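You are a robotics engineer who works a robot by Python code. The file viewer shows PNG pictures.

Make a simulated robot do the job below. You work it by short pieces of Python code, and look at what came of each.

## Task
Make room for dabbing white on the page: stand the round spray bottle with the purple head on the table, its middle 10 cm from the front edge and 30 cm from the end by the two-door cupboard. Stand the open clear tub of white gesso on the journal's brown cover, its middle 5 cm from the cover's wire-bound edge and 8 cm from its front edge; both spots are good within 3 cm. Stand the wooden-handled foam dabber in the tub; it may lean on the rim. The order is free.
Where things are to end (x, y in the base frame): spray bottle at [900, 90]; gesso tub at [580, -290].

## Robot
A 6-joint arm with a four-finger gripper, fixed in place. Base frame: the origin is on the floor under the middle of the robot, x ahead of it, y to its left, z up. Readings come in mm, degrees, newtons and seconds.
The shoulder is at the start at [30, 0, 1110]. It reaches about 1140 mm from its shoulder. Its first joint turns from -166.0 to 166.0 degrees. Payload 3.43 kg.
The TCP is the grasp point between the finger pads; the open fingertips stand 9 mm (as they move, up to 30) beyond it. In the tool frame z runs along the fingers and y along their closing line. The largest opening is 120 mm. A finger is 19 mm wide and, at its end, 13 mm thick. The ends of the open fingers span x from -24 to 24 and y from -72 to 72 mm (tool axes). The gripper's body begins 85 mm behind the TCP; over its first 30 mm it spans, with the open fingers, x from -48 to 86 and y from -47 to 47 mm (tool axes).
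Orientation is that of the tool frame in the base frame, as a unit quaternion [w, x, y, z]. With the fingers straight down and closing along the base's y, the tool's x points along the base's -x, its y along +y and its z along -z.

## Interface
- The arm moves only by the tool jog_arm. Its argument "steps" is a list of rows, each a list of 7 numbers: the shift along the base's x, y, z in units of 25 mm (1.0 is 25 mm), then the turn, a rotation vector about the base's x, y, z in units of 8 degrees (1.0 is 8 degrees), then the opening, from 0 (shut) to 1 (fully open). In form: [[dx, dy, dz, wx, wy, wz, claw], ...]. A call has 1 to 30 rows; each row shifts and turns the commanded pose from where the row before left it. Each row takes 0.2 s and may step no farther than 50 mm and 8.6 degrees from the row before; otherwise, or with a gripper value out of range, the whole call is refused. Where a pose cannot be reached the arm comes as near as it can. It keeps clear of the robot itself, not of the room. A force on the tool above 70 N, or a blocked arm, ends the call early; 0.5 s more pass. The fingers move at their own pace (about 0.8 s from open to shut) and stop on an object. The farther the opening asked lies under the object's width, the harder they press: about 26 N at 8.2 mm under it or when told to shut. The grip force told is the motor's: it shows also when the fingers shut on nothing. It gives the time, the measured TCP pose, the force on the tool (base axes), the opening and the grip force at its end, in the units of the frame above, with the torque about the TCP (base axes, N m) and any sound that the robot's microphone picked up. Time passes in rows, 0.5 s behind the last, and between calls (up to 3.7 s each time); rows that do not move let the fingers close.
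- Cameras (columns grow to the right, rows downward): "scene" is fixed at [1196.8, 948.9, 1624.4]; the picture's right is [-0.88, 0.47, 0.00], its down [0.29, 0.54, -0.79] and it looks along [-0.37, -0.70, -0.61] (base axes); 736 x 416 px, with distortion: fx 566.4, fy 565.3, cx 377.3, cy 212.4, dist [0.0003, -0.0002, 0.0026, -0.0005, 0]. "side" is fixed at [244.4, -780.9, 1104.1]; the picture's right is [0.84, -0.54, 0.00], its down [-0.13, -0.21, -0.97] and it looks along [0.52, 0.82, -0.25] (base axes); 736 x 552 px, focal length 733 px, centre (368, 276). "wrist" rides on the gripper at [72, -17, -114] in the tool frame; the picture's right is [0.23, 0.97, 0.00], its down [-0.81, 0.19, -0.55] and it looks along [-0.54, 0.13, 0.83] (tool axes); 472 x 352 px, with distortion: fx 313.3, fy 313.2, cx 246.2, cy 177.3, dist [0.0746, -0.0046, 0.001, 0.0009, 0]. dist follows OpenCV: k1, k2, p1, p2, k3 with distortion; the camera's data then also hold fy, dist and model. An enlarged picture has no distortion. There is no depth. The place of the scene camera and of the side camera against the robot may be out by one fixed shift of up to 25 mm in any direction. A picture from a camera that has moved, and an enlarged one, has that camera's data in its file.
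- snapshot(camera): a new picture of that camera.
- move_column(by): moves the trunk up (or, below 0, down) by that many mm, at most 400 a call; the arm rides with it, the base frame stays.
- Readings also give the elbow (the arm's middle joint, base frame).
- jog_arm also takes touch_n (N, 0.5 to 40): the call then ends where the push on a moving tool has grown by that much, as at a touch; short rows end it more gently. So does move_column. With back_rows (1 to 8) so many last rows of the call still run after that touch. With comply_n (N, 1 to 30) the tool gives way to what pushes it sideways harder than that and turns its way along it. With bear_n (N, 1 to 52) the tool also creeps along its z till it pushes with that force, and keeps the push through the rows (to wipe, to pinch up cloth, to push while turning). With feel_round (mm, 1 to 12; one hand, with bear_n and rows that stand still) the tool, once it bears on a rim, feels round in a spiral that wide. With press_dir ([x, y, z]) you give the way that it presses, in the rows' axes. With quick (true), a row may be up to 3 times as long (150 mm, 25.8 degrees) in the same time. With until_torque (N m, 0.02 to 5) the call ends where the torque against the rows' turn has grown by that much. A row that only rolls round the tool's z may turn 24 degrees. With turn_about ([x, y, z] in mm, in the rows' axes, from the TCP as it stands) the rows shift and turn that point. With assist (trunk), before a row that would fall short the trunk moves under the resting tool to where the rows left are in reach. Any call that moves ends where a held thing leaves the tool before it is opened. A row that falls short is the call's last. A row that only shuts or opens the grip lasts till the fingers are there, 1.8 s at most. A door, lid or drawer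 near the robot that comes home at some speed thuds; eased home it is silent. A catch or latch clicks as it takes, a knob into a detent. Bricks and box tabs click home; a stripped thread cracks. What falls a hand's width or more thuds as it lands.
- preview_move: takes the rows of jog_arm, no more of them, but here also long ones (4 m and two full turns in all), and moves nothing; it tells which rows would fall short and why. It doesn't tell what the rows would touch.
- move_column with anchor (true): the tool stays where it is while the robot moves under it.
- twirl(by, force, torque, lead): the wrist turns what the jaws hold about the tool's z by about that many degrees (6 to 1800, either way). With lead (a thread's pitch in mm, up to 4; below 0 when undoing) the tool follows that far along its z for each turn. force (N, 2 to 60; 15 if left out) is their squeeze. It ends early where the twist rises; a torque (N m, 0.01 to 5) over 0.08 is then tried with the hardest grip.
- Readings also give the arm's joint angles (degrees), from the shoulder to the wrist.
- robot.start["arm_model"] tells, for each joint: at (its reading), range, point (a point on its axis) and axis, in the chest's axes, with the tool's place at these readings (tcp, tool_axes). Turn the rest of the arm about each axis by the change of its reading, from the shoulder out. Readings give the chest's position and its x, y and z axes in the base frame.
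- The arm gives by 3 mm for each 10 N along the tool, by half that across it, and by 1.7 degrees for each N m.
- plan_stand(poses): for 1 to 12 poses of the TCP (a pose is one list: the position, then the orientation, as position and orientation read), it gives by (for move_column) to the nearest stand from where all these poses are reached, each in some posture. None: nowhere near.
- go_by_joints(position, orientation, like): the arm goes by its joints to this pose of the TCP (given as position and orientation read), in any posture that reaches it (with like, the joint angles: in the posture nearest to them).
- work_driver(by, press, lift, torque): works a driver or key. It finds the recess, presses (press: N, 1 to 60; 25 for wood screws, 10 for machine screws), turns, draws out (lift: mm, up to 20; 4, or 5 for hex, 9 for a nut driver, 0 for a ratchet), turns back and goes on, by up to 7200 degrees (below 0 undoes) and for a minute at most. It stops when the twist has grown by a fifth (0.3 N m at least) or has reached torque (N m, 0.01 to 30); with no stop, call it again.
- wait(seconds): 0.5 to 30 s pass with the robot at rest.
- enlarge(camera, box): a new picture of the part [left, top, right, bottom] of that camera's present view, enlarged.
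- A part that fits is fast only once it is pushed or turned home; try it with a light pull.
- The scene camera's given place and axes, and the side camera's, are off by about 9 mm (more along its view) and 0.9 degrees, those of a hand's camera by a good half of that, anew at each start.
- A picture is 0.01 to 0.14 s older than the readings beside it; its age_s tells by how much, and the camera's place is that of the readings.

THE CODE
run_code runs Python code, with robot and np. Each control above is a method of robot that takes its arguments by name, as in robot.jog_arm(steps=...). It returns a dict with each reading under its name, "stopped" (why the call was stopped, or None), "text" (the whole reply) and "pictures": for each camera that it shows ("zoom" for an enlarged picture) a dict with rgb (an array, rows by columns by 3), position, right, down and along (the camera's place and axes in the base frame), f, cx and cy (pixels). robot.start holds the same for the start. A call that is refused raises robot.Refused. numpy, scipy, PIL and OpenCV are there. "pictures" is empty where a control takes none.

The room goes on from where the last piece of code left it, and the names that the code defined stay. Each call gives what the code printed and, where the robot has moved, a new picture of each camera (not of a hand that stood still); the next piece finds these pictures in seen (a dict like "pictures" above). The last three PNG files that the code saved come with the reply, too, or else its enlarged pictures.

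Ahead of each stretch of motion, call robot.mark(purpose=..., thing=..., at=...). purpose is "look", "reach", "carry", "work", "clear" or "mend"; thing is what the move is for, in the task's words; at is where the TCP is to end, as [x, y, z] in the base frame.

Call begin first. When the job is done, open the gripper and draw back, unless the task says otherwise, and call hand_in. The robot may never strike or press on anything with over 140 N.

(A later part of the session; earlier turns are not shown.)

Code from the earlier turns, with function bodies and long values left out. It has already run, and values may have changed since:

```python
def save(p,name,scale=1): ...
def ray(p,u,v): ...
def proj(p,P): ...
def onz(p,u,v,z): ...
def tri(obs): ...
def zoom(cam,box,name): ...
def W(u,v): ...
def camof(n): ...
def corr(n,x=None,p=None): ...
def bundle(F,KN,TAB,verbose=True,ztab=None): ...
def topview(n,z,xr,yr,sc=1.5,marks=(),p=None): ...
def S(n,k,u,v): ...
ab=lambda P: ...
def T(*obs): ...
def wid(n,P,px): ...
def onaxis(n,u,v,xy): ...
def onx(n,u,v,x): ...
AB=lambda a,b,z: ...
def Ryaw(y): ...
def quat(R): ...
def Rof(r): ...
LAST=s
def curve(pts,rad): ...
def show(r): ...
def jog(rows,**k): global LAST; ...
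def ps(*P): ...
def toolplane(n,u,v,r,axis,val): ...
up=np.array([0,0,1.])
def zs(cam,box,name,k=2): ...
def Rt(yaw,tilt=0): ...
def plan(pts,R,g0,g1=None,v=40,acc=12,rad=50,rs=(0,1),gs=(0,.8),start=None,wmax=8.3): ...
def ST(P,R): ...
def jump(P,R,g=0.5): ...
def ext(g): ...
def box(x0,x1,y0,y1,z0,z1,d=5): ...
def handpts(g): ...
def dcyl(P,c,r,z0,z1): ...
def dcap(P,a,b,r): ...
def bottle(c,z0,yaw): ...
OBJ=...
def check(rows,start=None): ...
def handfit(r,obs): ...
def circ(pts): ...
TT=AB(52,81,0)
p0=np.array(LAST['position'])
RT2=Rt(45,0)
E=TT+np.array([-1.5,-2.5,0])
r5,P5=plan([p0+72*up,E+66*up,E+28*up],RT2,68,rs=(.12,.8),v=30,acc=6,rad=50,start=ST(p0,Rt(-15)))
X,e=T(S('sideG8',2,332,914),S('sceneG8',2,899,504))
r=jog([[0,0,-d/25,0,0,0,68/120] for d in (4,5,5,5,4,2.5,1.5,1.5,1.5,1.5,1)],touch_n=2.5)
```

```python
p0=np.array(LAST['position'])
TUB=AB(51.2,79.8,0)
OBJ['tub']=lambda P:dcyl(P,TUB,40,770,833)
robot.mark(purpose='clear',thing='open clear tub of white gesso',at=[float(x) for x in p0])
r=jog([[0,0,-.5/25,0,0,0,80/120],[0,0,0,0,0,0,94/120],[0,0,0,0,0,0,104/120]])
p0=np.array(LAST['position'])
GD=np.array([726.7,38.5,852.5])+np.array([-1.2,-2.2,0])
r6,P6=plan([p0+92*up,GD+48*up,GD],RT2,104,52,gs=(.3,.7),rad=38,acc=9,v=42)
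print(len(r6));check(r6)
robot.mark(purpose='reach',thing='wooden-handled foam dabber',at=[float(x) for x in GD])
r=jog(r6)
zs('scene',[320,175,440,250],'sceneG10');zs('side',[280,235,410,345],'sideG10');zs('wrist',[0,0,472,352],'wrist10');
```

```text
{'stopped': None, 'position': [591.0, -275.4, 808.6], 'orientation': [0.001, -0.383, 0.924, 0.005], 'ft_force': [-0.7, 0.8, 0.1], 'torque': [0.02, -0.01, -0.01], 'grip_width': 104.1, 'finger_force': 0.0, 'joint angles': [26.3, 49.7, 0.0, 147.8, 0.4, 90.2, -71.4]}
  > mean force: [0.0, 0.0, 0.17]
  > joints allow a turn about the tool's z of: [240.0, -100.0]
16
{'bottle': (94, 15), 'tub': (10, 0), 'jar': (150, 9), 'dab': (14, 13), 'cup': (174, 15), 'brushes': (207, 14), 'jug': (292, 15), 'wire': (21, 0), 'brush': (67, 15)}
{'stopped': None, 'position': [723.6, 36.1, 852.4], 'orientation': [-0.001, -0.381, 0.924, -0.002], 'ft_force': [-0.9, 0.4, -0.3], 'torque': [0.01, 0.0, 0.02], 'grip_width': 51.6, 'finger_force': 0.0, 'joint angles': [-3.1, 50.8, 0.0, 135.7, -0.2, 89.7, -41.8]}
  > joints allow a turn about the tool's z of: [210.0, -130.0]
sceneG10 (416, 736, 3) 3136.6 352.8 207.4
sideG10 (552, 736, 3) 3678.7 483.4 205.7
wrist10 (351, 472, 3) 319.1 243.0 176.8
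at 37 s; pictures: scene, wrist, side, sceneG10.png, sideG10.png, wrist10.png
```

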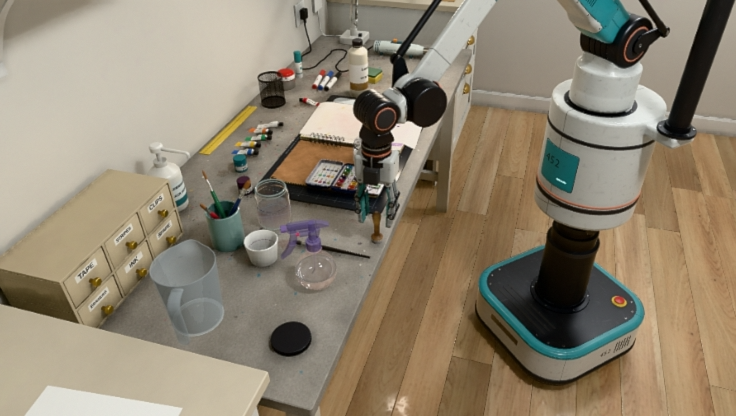

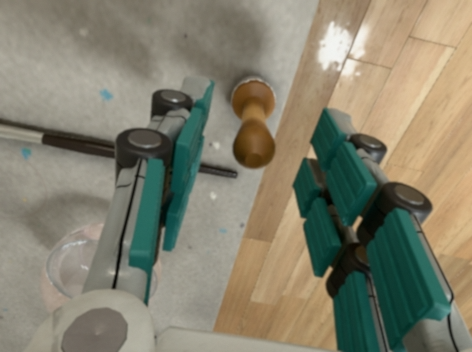

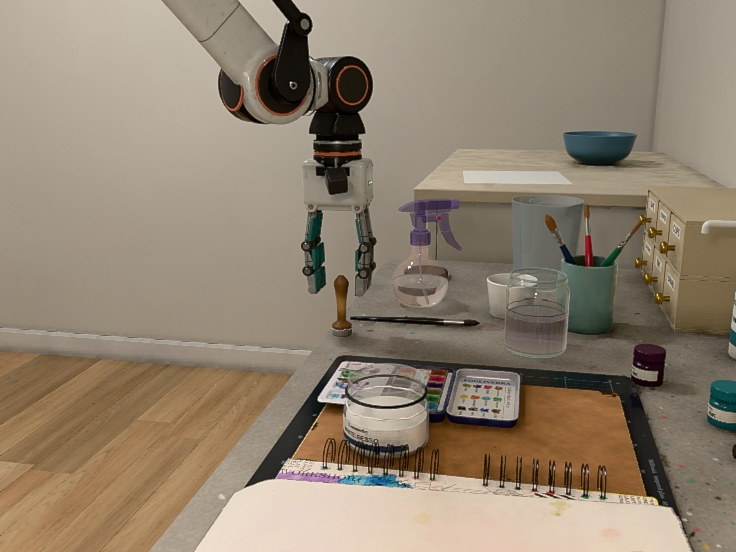

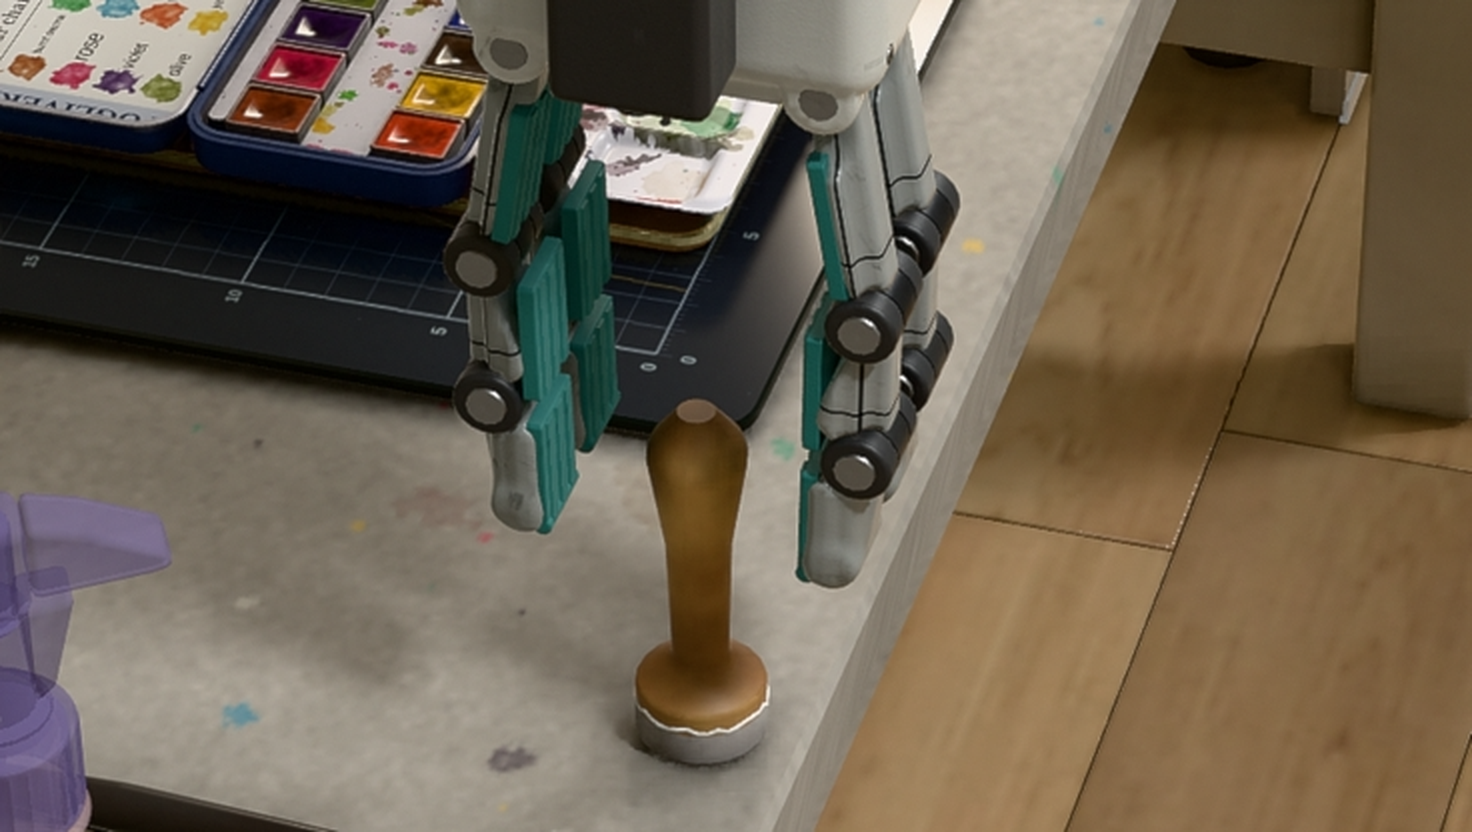

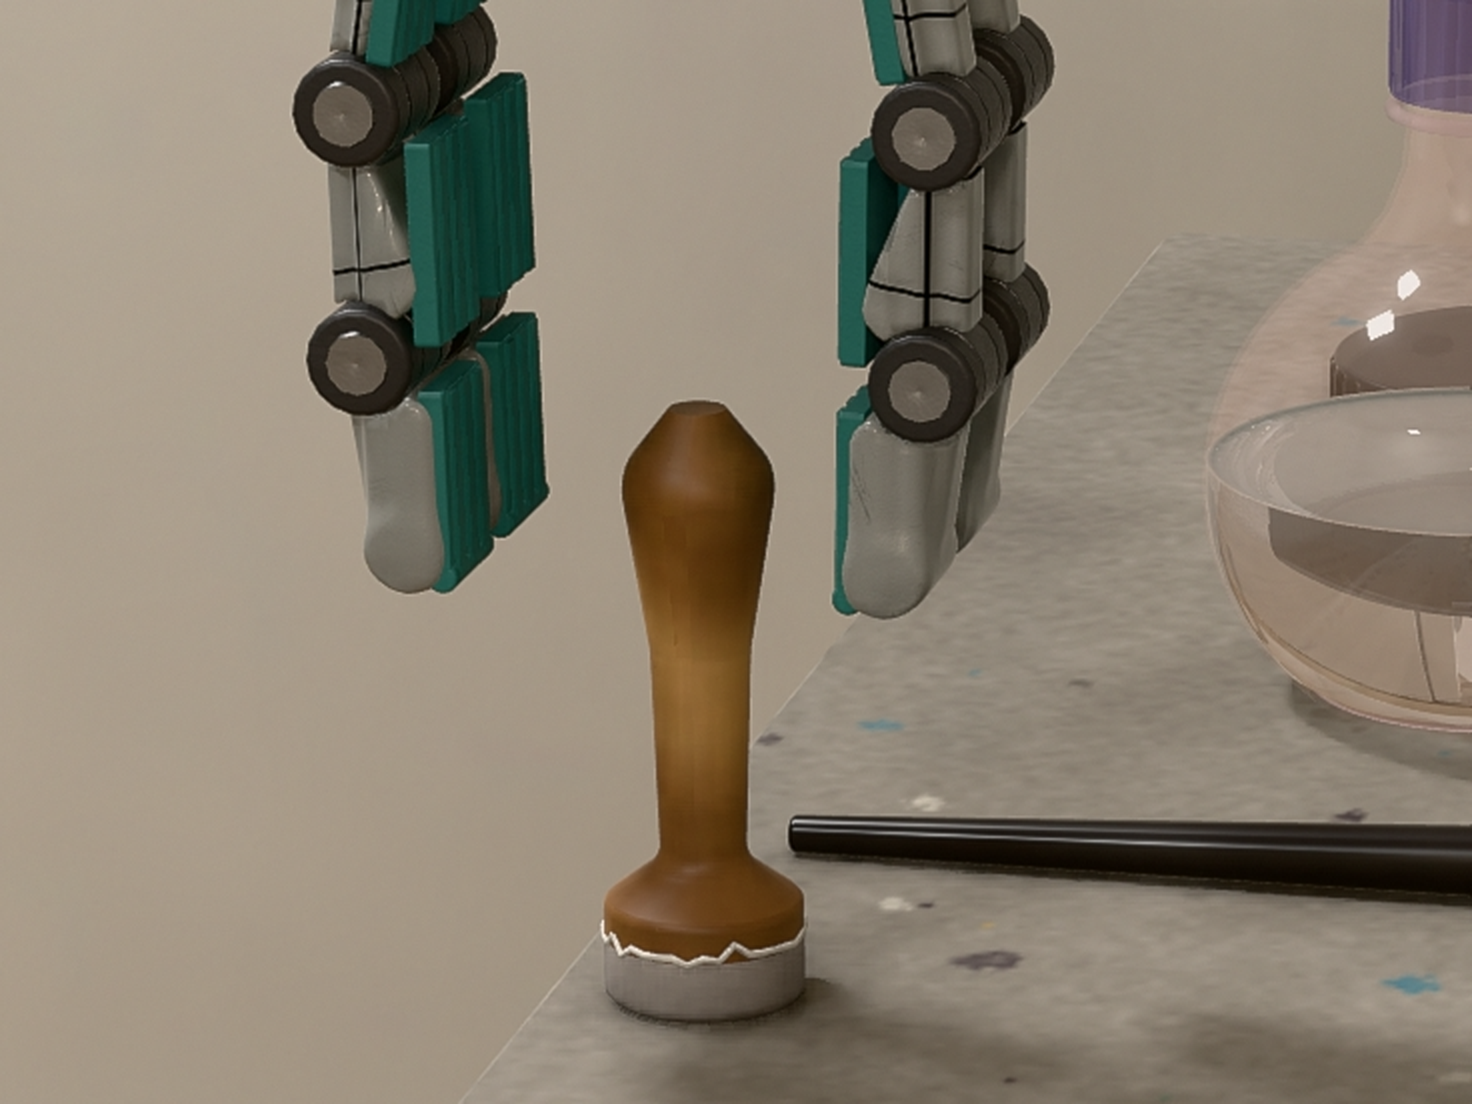

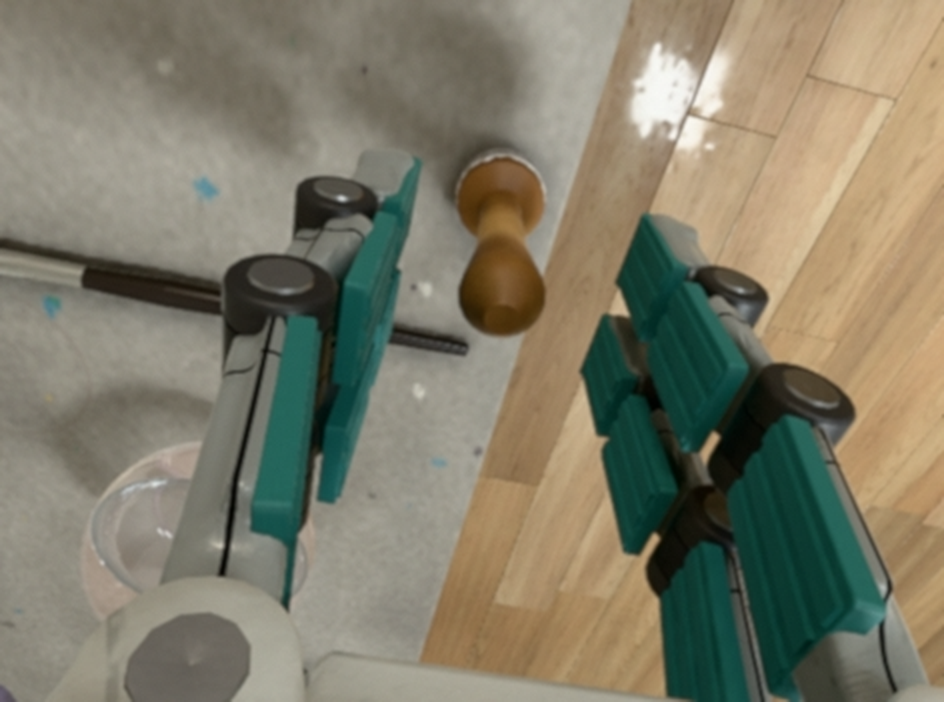

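```python
e=29;ky=25.8+12;k2=25.8+13
hp=handfit(r,[(S('sideG10',2,342,114),(26,k2,e-64.5)),(S('sideG10',2,356,363),(26,ky,e-31.5)),(S('sideG10',2,923,140),(26,-k2,e-64.5)),(S('sideG10',2,919,391),(26,-ky,e-31.5)),
(S('sceneG10',2,475,268),(-26,-k2,e-64.5)),(S('sceneG10',2,485,406),(-26,-ky,e-31.5)),(S('sceneG10',2,858,335),(-26,k2,e-64.5)),(S('sceneG10',2,854,472),(-26,ky,e-31.5))])
X,er=T(S('sideG10',2,698,408),S('sceneG10',2,696,411));print(X,er)
print(hp,'top in tool',Rof(r).inv().apply(X-hp))
print('pads wrist',[toolplane(*S('wrist10',2,u,v),r,2,e) for u,v in [(420,160),(645,214),(606,316),(583,370)]])
print('knob top wrist',toolplane(*S('wrist10',2,499,319),r,2,hp[2]-X[2]))
```

```text
hand offset [0.8 1.9 0.6] res [-0.1  0.7  0.1 -0.1 -0.8  0.  -0.9 -0.6  0.2  0.5  0.2 -0.5 -0.8  0.4
 -1.2 -0.5]
[726.8  38.4 843.8] [0.1, 0.1]
[724.4  38.  853. ] top in tool [-2.1 -1.3  9.2]
pads wrist [array([ 21.7, -24.3,  29. ]), array([21.9, 28.6, 29. ]), array([-6.2, 29.2, 29. ]), array([-23.8,  29. ,  29. ])]
knob top wrist [-2.3 -0.2  9.2]
at 37 s; pictures: none, as the robot has not moved
```

```python
d=Rof(r).apply([-1.4,-1.7,0.5])
r=jog([list(d/25)+[0,0,0,36/120],[0,0,0,0,0,0,26/120],[0,0,0,0,0,0,20/120],[0,0,0,0,0,0,12.5/120]])
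zs('scene',[320,175,440,250],'sceneG11');zs('side',[280,235,410,345],'sideG11');zs('wrist',[140,60,380,240],'wrist11');
```

```text
{'stopped': None, 'position': [727.2, 36.3, 852.8], 'orientation': [-0.003, -0.381, 0.924, -0.003], 'ft_force': [-0.2, -0.3, 0.9], 'torque': [-0.02, -0.04, 0.03], 'grip_width': 18.3, 'finger_force': 15.5, 'joint angles': [-3.1, 51.1, 0.0, 135.3, -0.4, 89.9, -41.8]}
  > mean force: [-0.08, -0.08, 0.26]
  > joints allow a turn about the tool's z of: [210.0, -130.0]
sceneG11 (416, 736, 3) 3136.6 352.8 207.4
sideG11 (552, 736, 3) 3678.7 483.4 205.7
wrist11 (351, 472, 3) 614.7 210.0 228.1
at 39 s; pictures: scene, wrist, side, sceneG11.png, sideG11.png, wrist11.png
```

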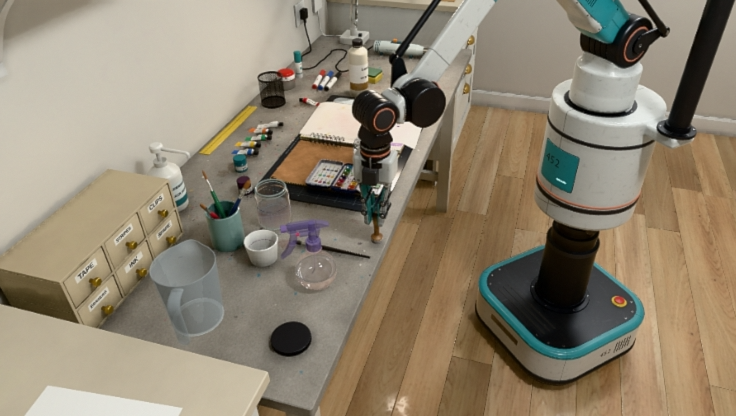

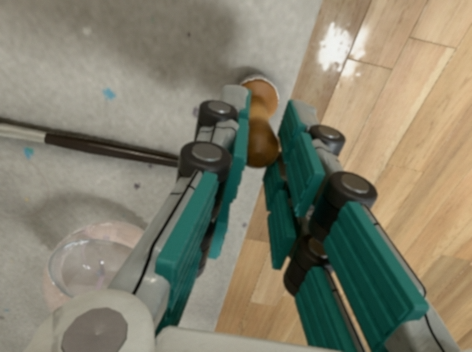

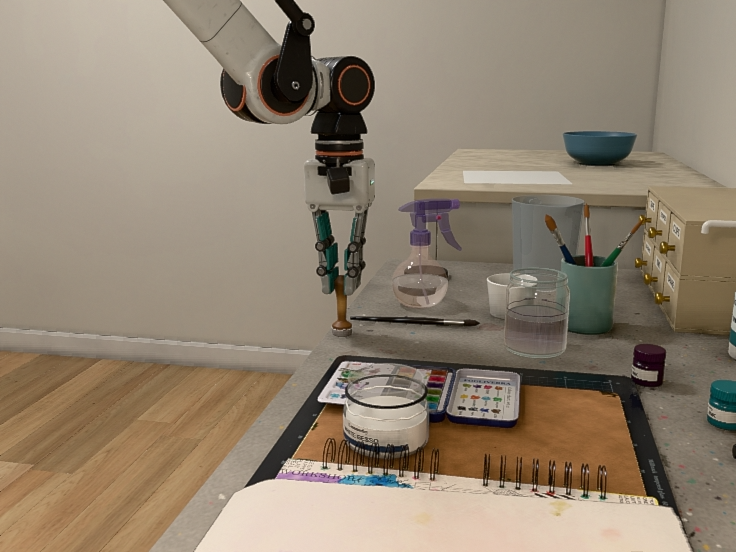

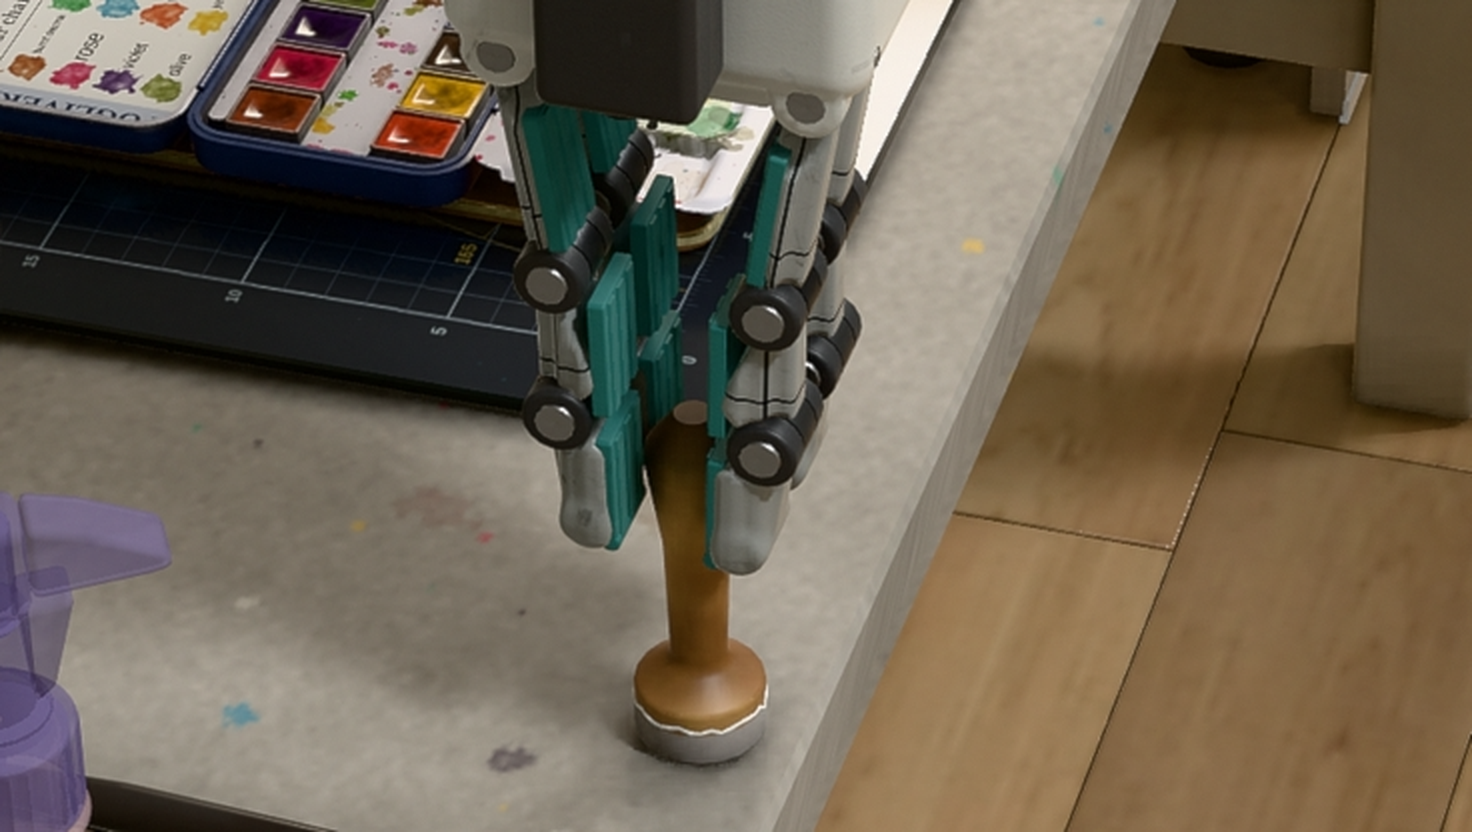

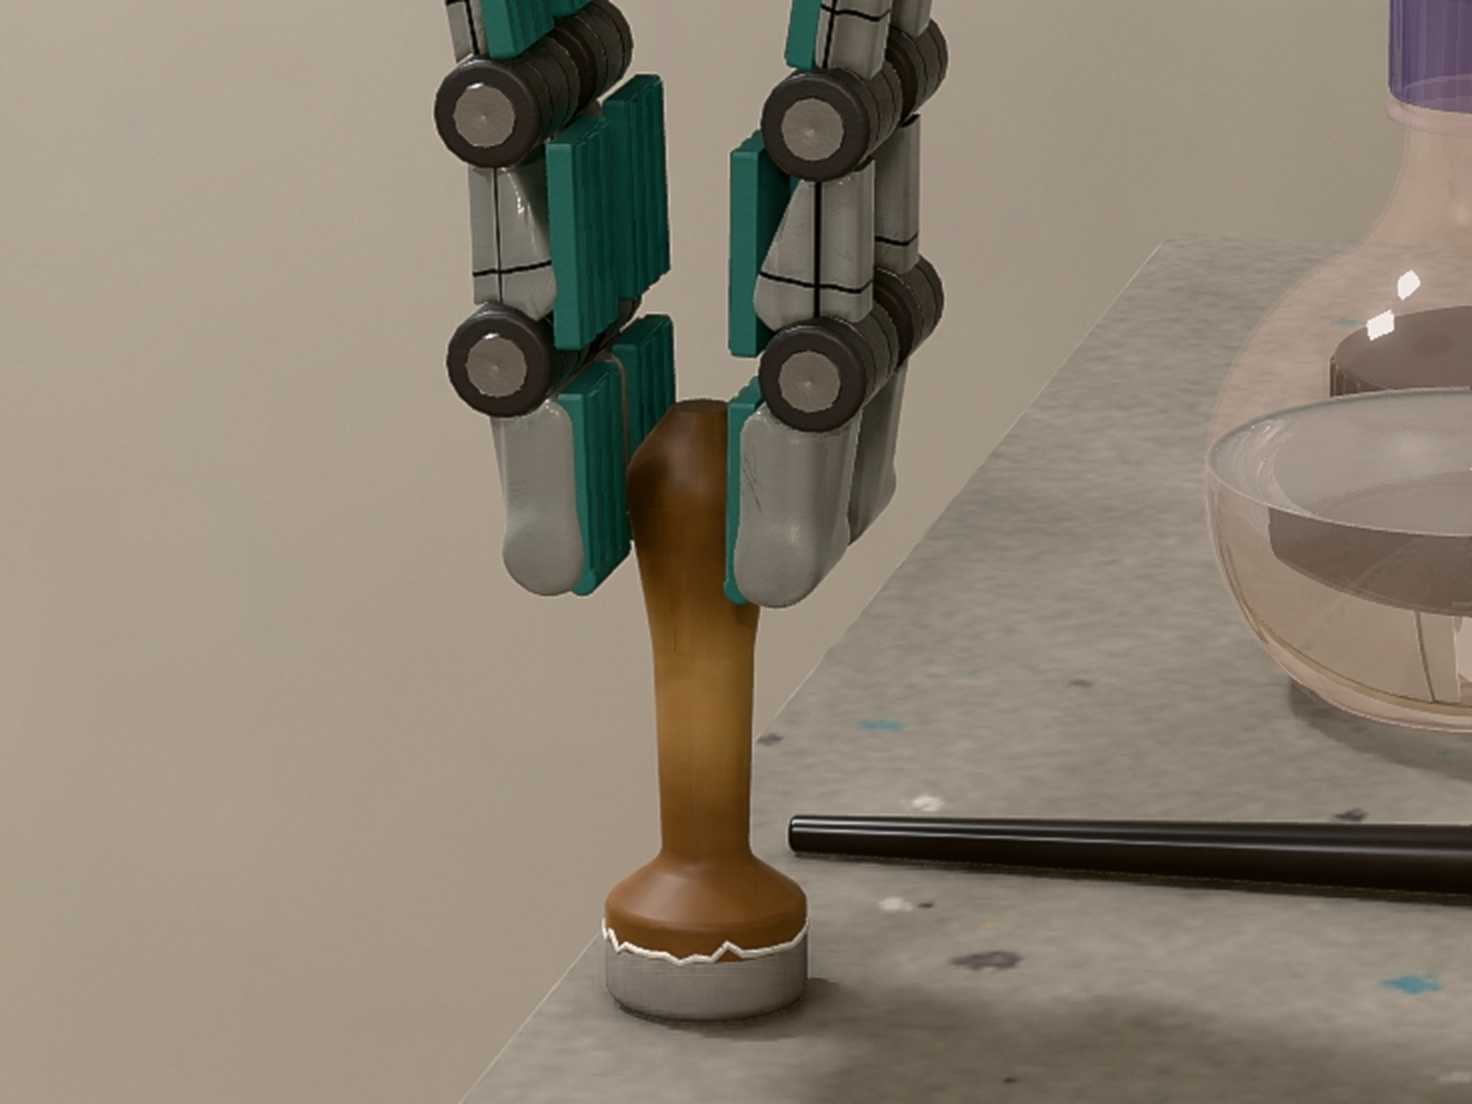

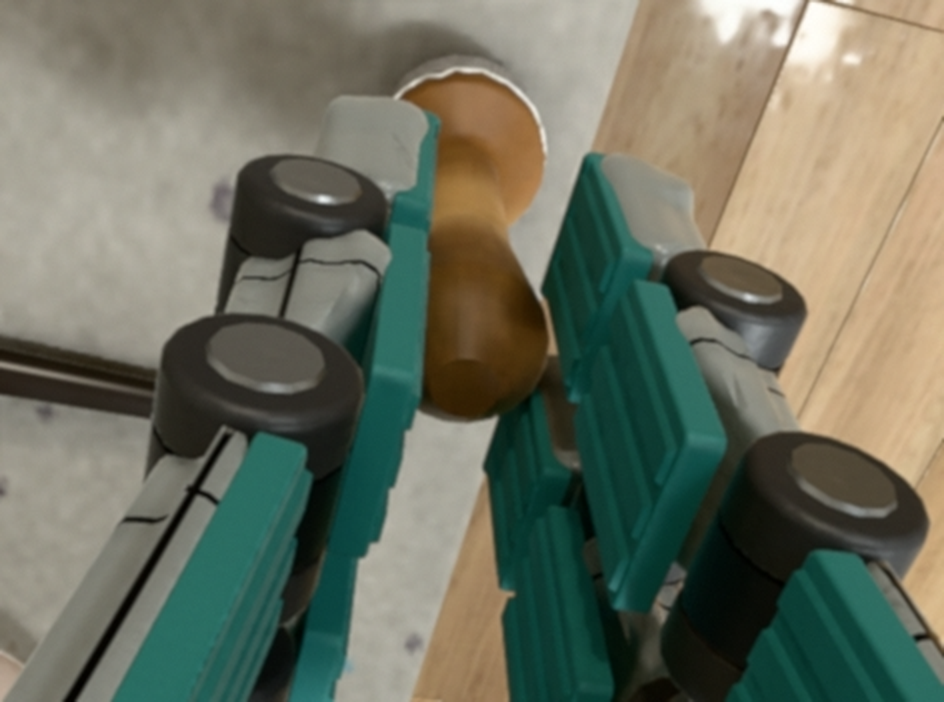

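```python
p0=np.array(LAST['position'])
E=np.array([591.2,-275.4,897.])
r7,P7=plan([p0+70*up,E+68*up,E],None,12.5,v=38,acc=8,rad=42)
print(len(r7),P7[-7:])
robot.mark(purpose='carry',thing='wooden-handled foam dabber',at=[591.2,-275.4,866.])
r=jog(r7)
zs('scene',[305,105,435,185],'sceneG12');zs('side',[290,290,500,480],'sideG12');zs('wrist',[0,0,472,352],'wrist12');
```

```text
17 [[ 624.8 -198.4  954.6]
 [ 610.5 -231.2  959. ]
 [ 596.9 -262.3  956. ]
 [ 591.5 -274.7  933.3]
 [ 591.2 -275.4  913.7]
 [ 591.2 -275.4  901.5]
 [ 591.2 -275.4  897. ]]
{'stopped': None, 'position': [591.3, -275.2, 897.1], 'orientation': [-0.001, -0.381, 0.924, -0.001], 'ft_force': [-0.4, 0.0, -0.1], 'torque': [-0.01, -0.01, -0.01], 'grip_width': 18.3, 'finger_force': 15.2, 'joint angles': [26.1, 39.9, 0.0, 138.6, -0.1, 89.7, -71.1]}
  > joints allow a turn about the tool's z of: [240.0, -100.0]
sceneG12 (416, 736, 3) 2933.4 405.5 558.3
sideG12 (552, 736, 3) 2129.8 289.6 -40.7
wrist12 (351, 472, 3) 319.1 243.0 176.8
at 43 s; pictures: scene, wrist, side, sceneG12.png, sideG12.png, wrist12.png
```

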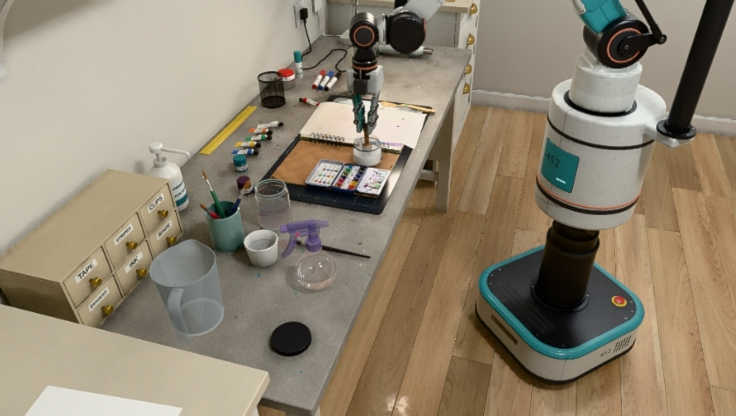

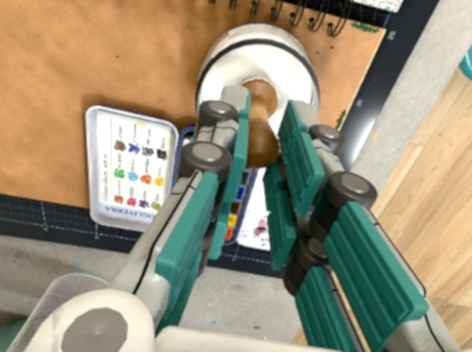

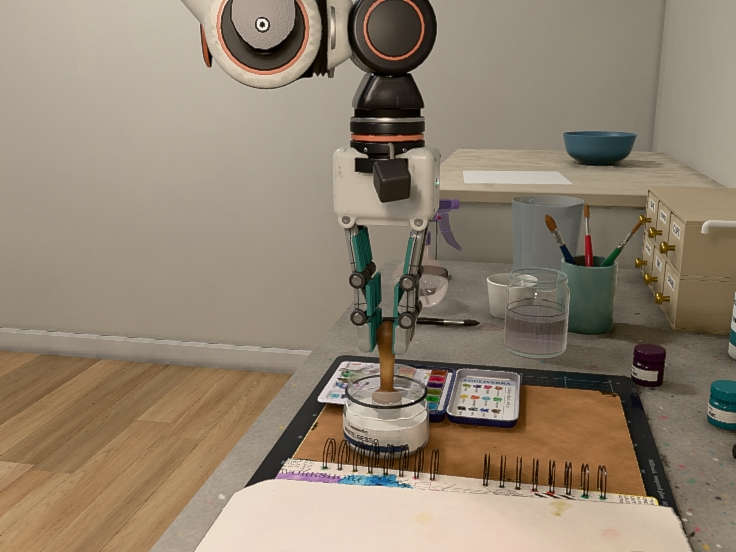

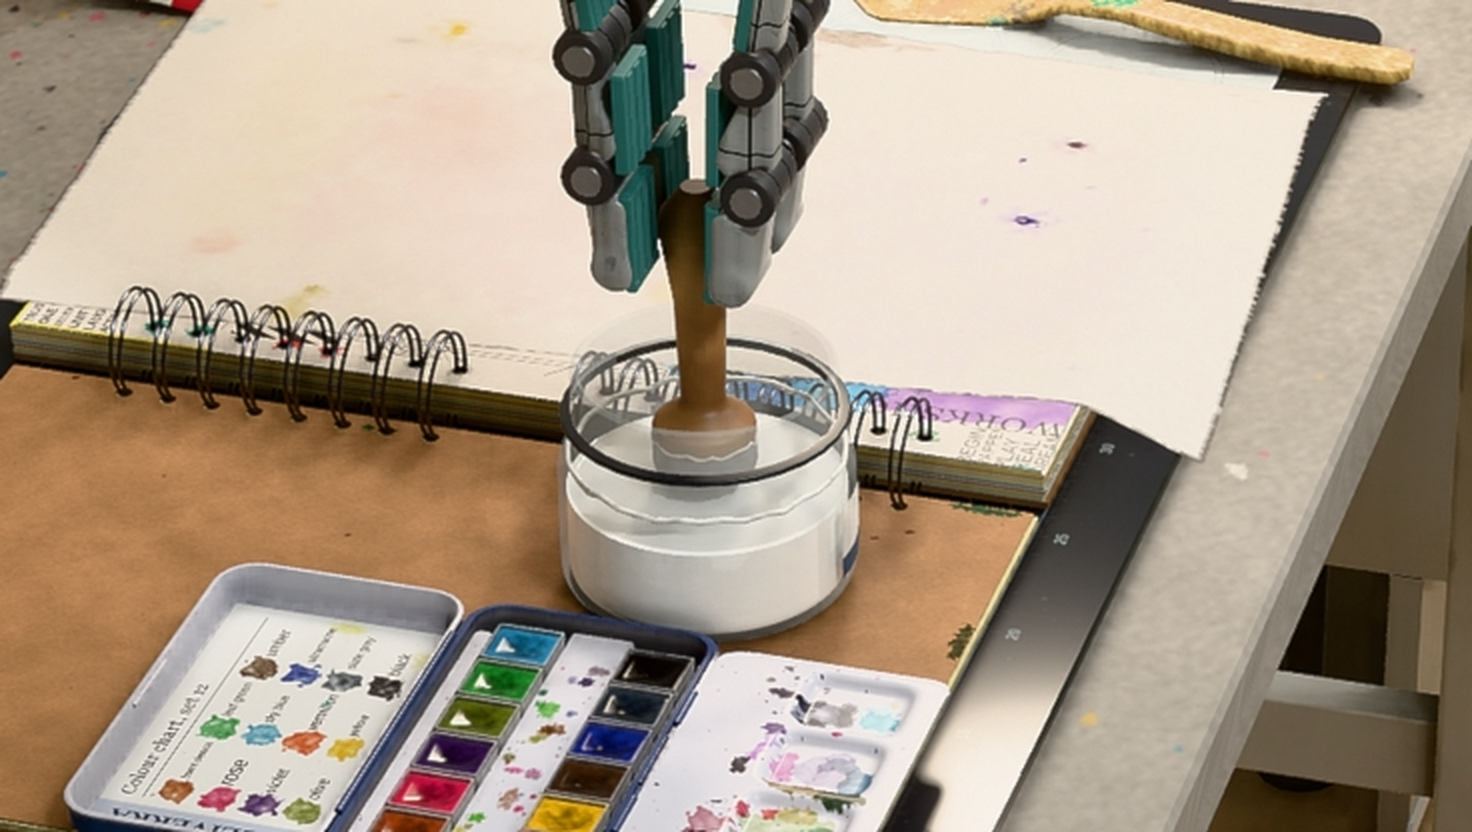

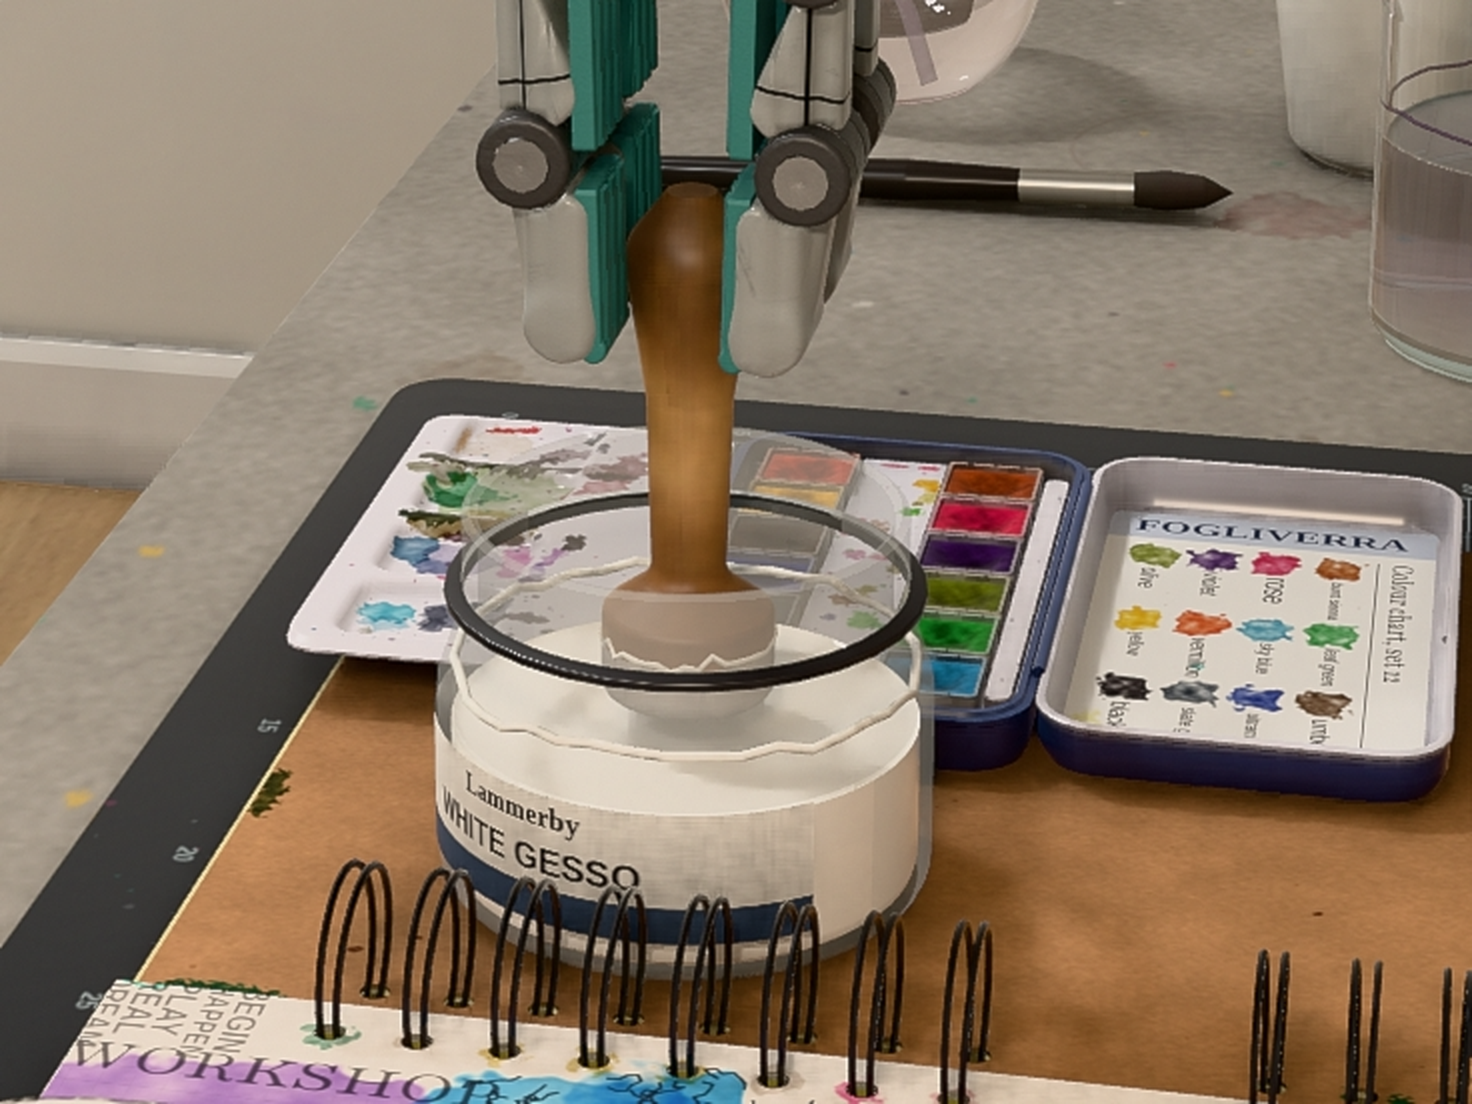

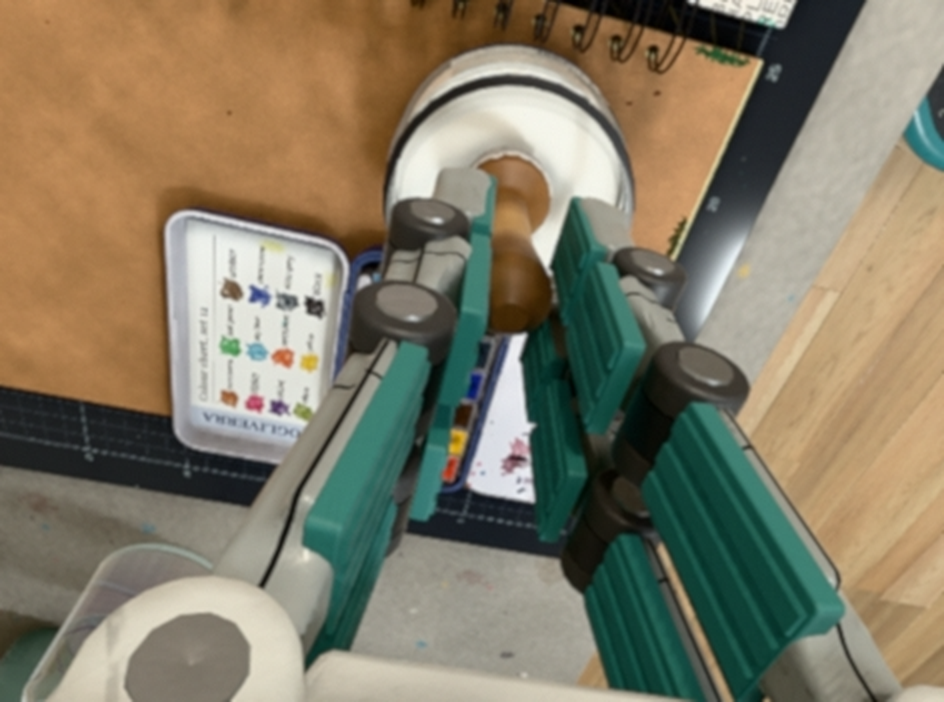

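```python
r=jog([[0,0,-d/25,0,0,0,12.5/120] for d in (2.5,2.5,2,2,2.5,3,3,3,3,3,2,1.5,1.5,1.5,1)],touch_n=2.0)
zs('side',[290,290,500,480],'sideG13');zs('scene',[305,105,435,185],'sceneG13');
```

```text
{'stopped': "stopped in row 13: the force on the tool changed by as much as was asked; the commanded pose now lies on the row's line, as far along as the tool got", 'position': [590.8, -275.7, 867.2], 'orientation': [-0.001, -0.381, 0.924, -0.001], 'ft_force': [0.0, 0.5, -0.2], 'torque': [0.0, -0.02, 0.01], 'grip_width': 18.1, 'finger_force': 15.0, 'joint angles': [26.2, 43.0, 0.0, 141.9, -0.1, 89.8, -71.1]}
  > joints allow a turn about the tool's z of: [240.0, -100.0]
  > stopped in row 13: the force on the tool changed by as much as was asked; the commanded pose now lies on the row's line, as far along as the tool got
sideG13 (552, 736, 3) 2129.8 289.6 -40.7
sceneG13 (416, 736, 3) 2933.4 405.5 558.3
at 47 s; pictures: scene, wrist, side, sideG13.png, sceneG13.png
```

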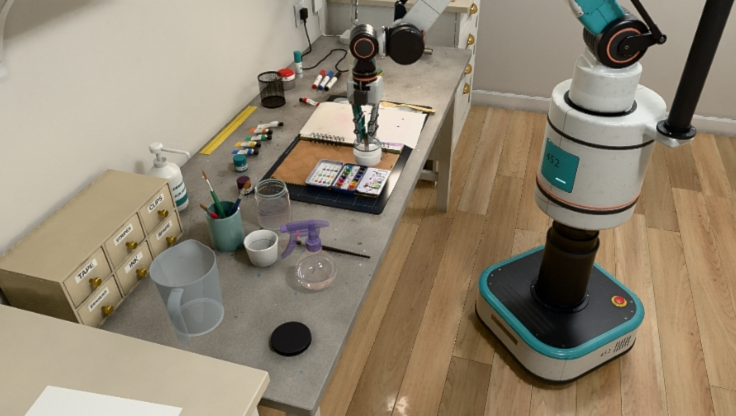

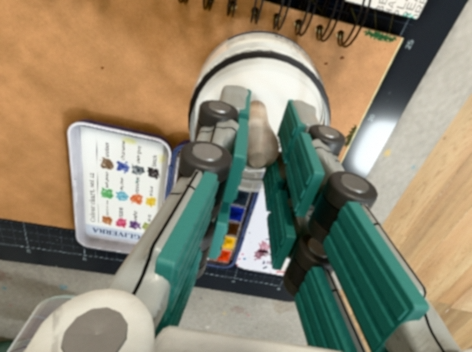

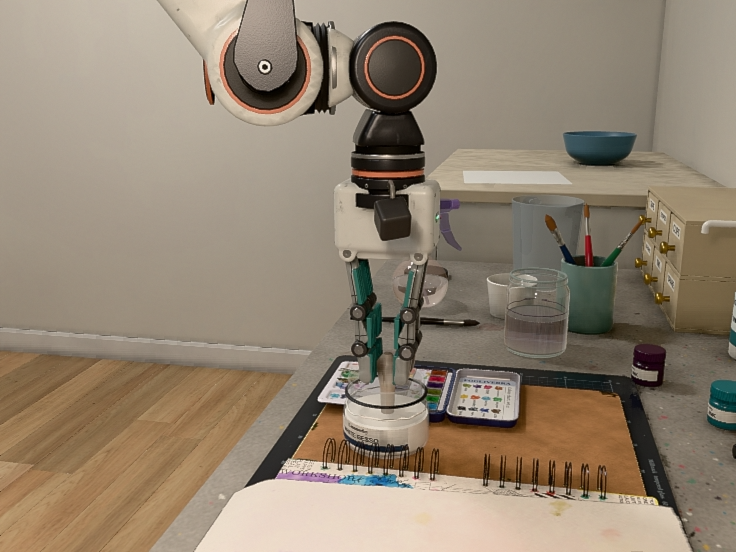

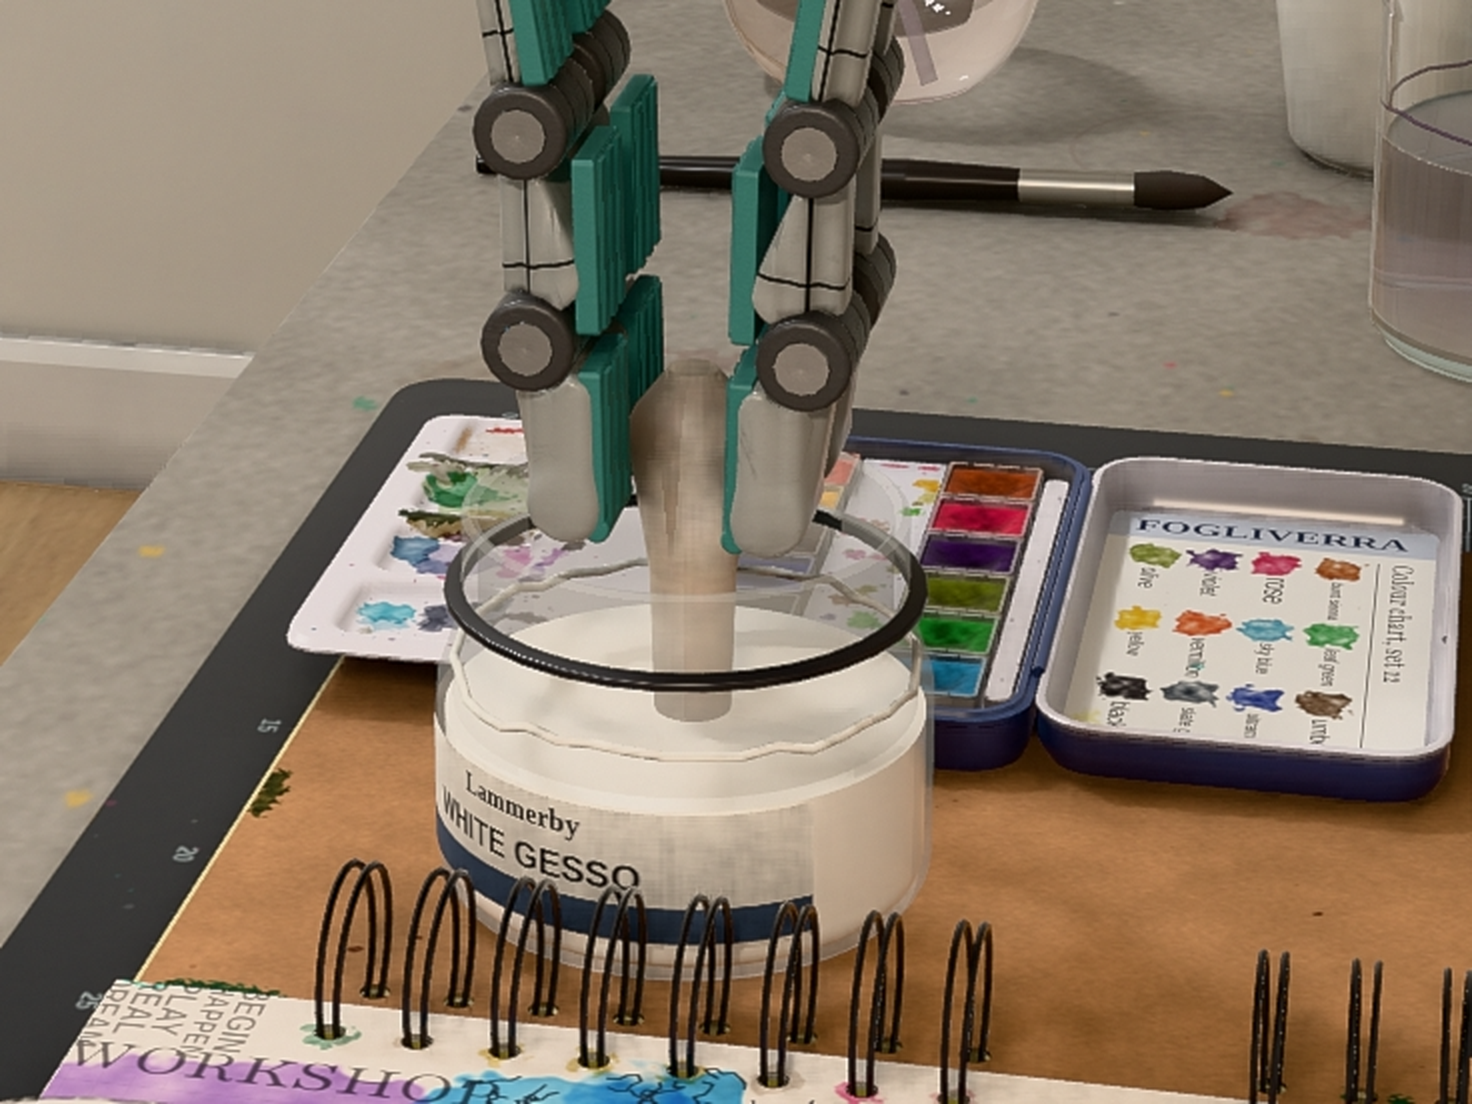

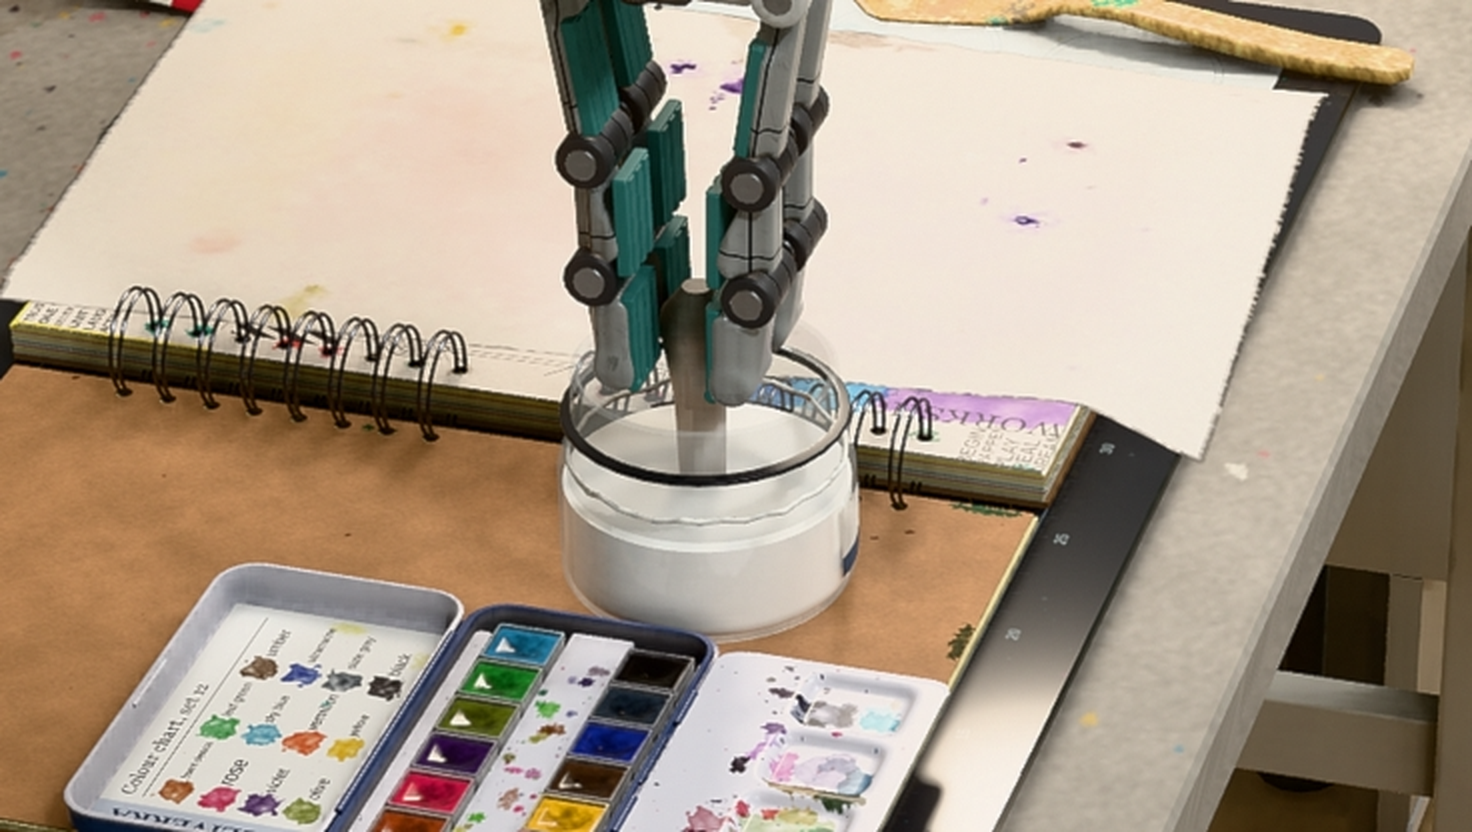

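```python
p0=np.array(LAST['position'])
E=np.array([548.,-238.,1020.])
r8,P8=plan([p0+75*up,E],None,56,120,v=36,acc=8,rad=40,gs=(0,.7))
robot.mark(purpose='clear',thing='wooden-handled foam dabber',at=[float(x) for x in E])
r=jog([[0,0,0,0,0,0,g/120] for g in (22,32,48)]+r8)
zs('side',[290,290,540,490],'sideE');zs('scene',[290,115,430,215],'sceneE');zs('scene',[230,195,400,300],'sceneE2');
```

```text
{'stopped': None, 'position': [548.0, -237.6, 1019.9], 'orientation': [-0.001, -0.381, 0.924, -0.001], 'ft_force': [-0.5, 0.7, -0.3], 'torque': [-0.01, 0.0, 0.01], 'grip_width': 120.1, 'finger_force': 0.1, 'joint angles': [24.6, 22.4, 0.0, 126.7, -0.1, 89.8, -69.6]}
  > joints allow a turn about the tool's z of: [240.0, -100.0]
sideE (552, 736, 3) 2023.3 238.3 -38.6
sceneE (416, 736, 3) 2347.3 439.6 404.9
sceneE2 (416, 736, 3) 2240.4 614.3 69.1
at 50 s; pictures: scene, wrist, side, sideE.png, sceneE.png, sceneE2.png
```

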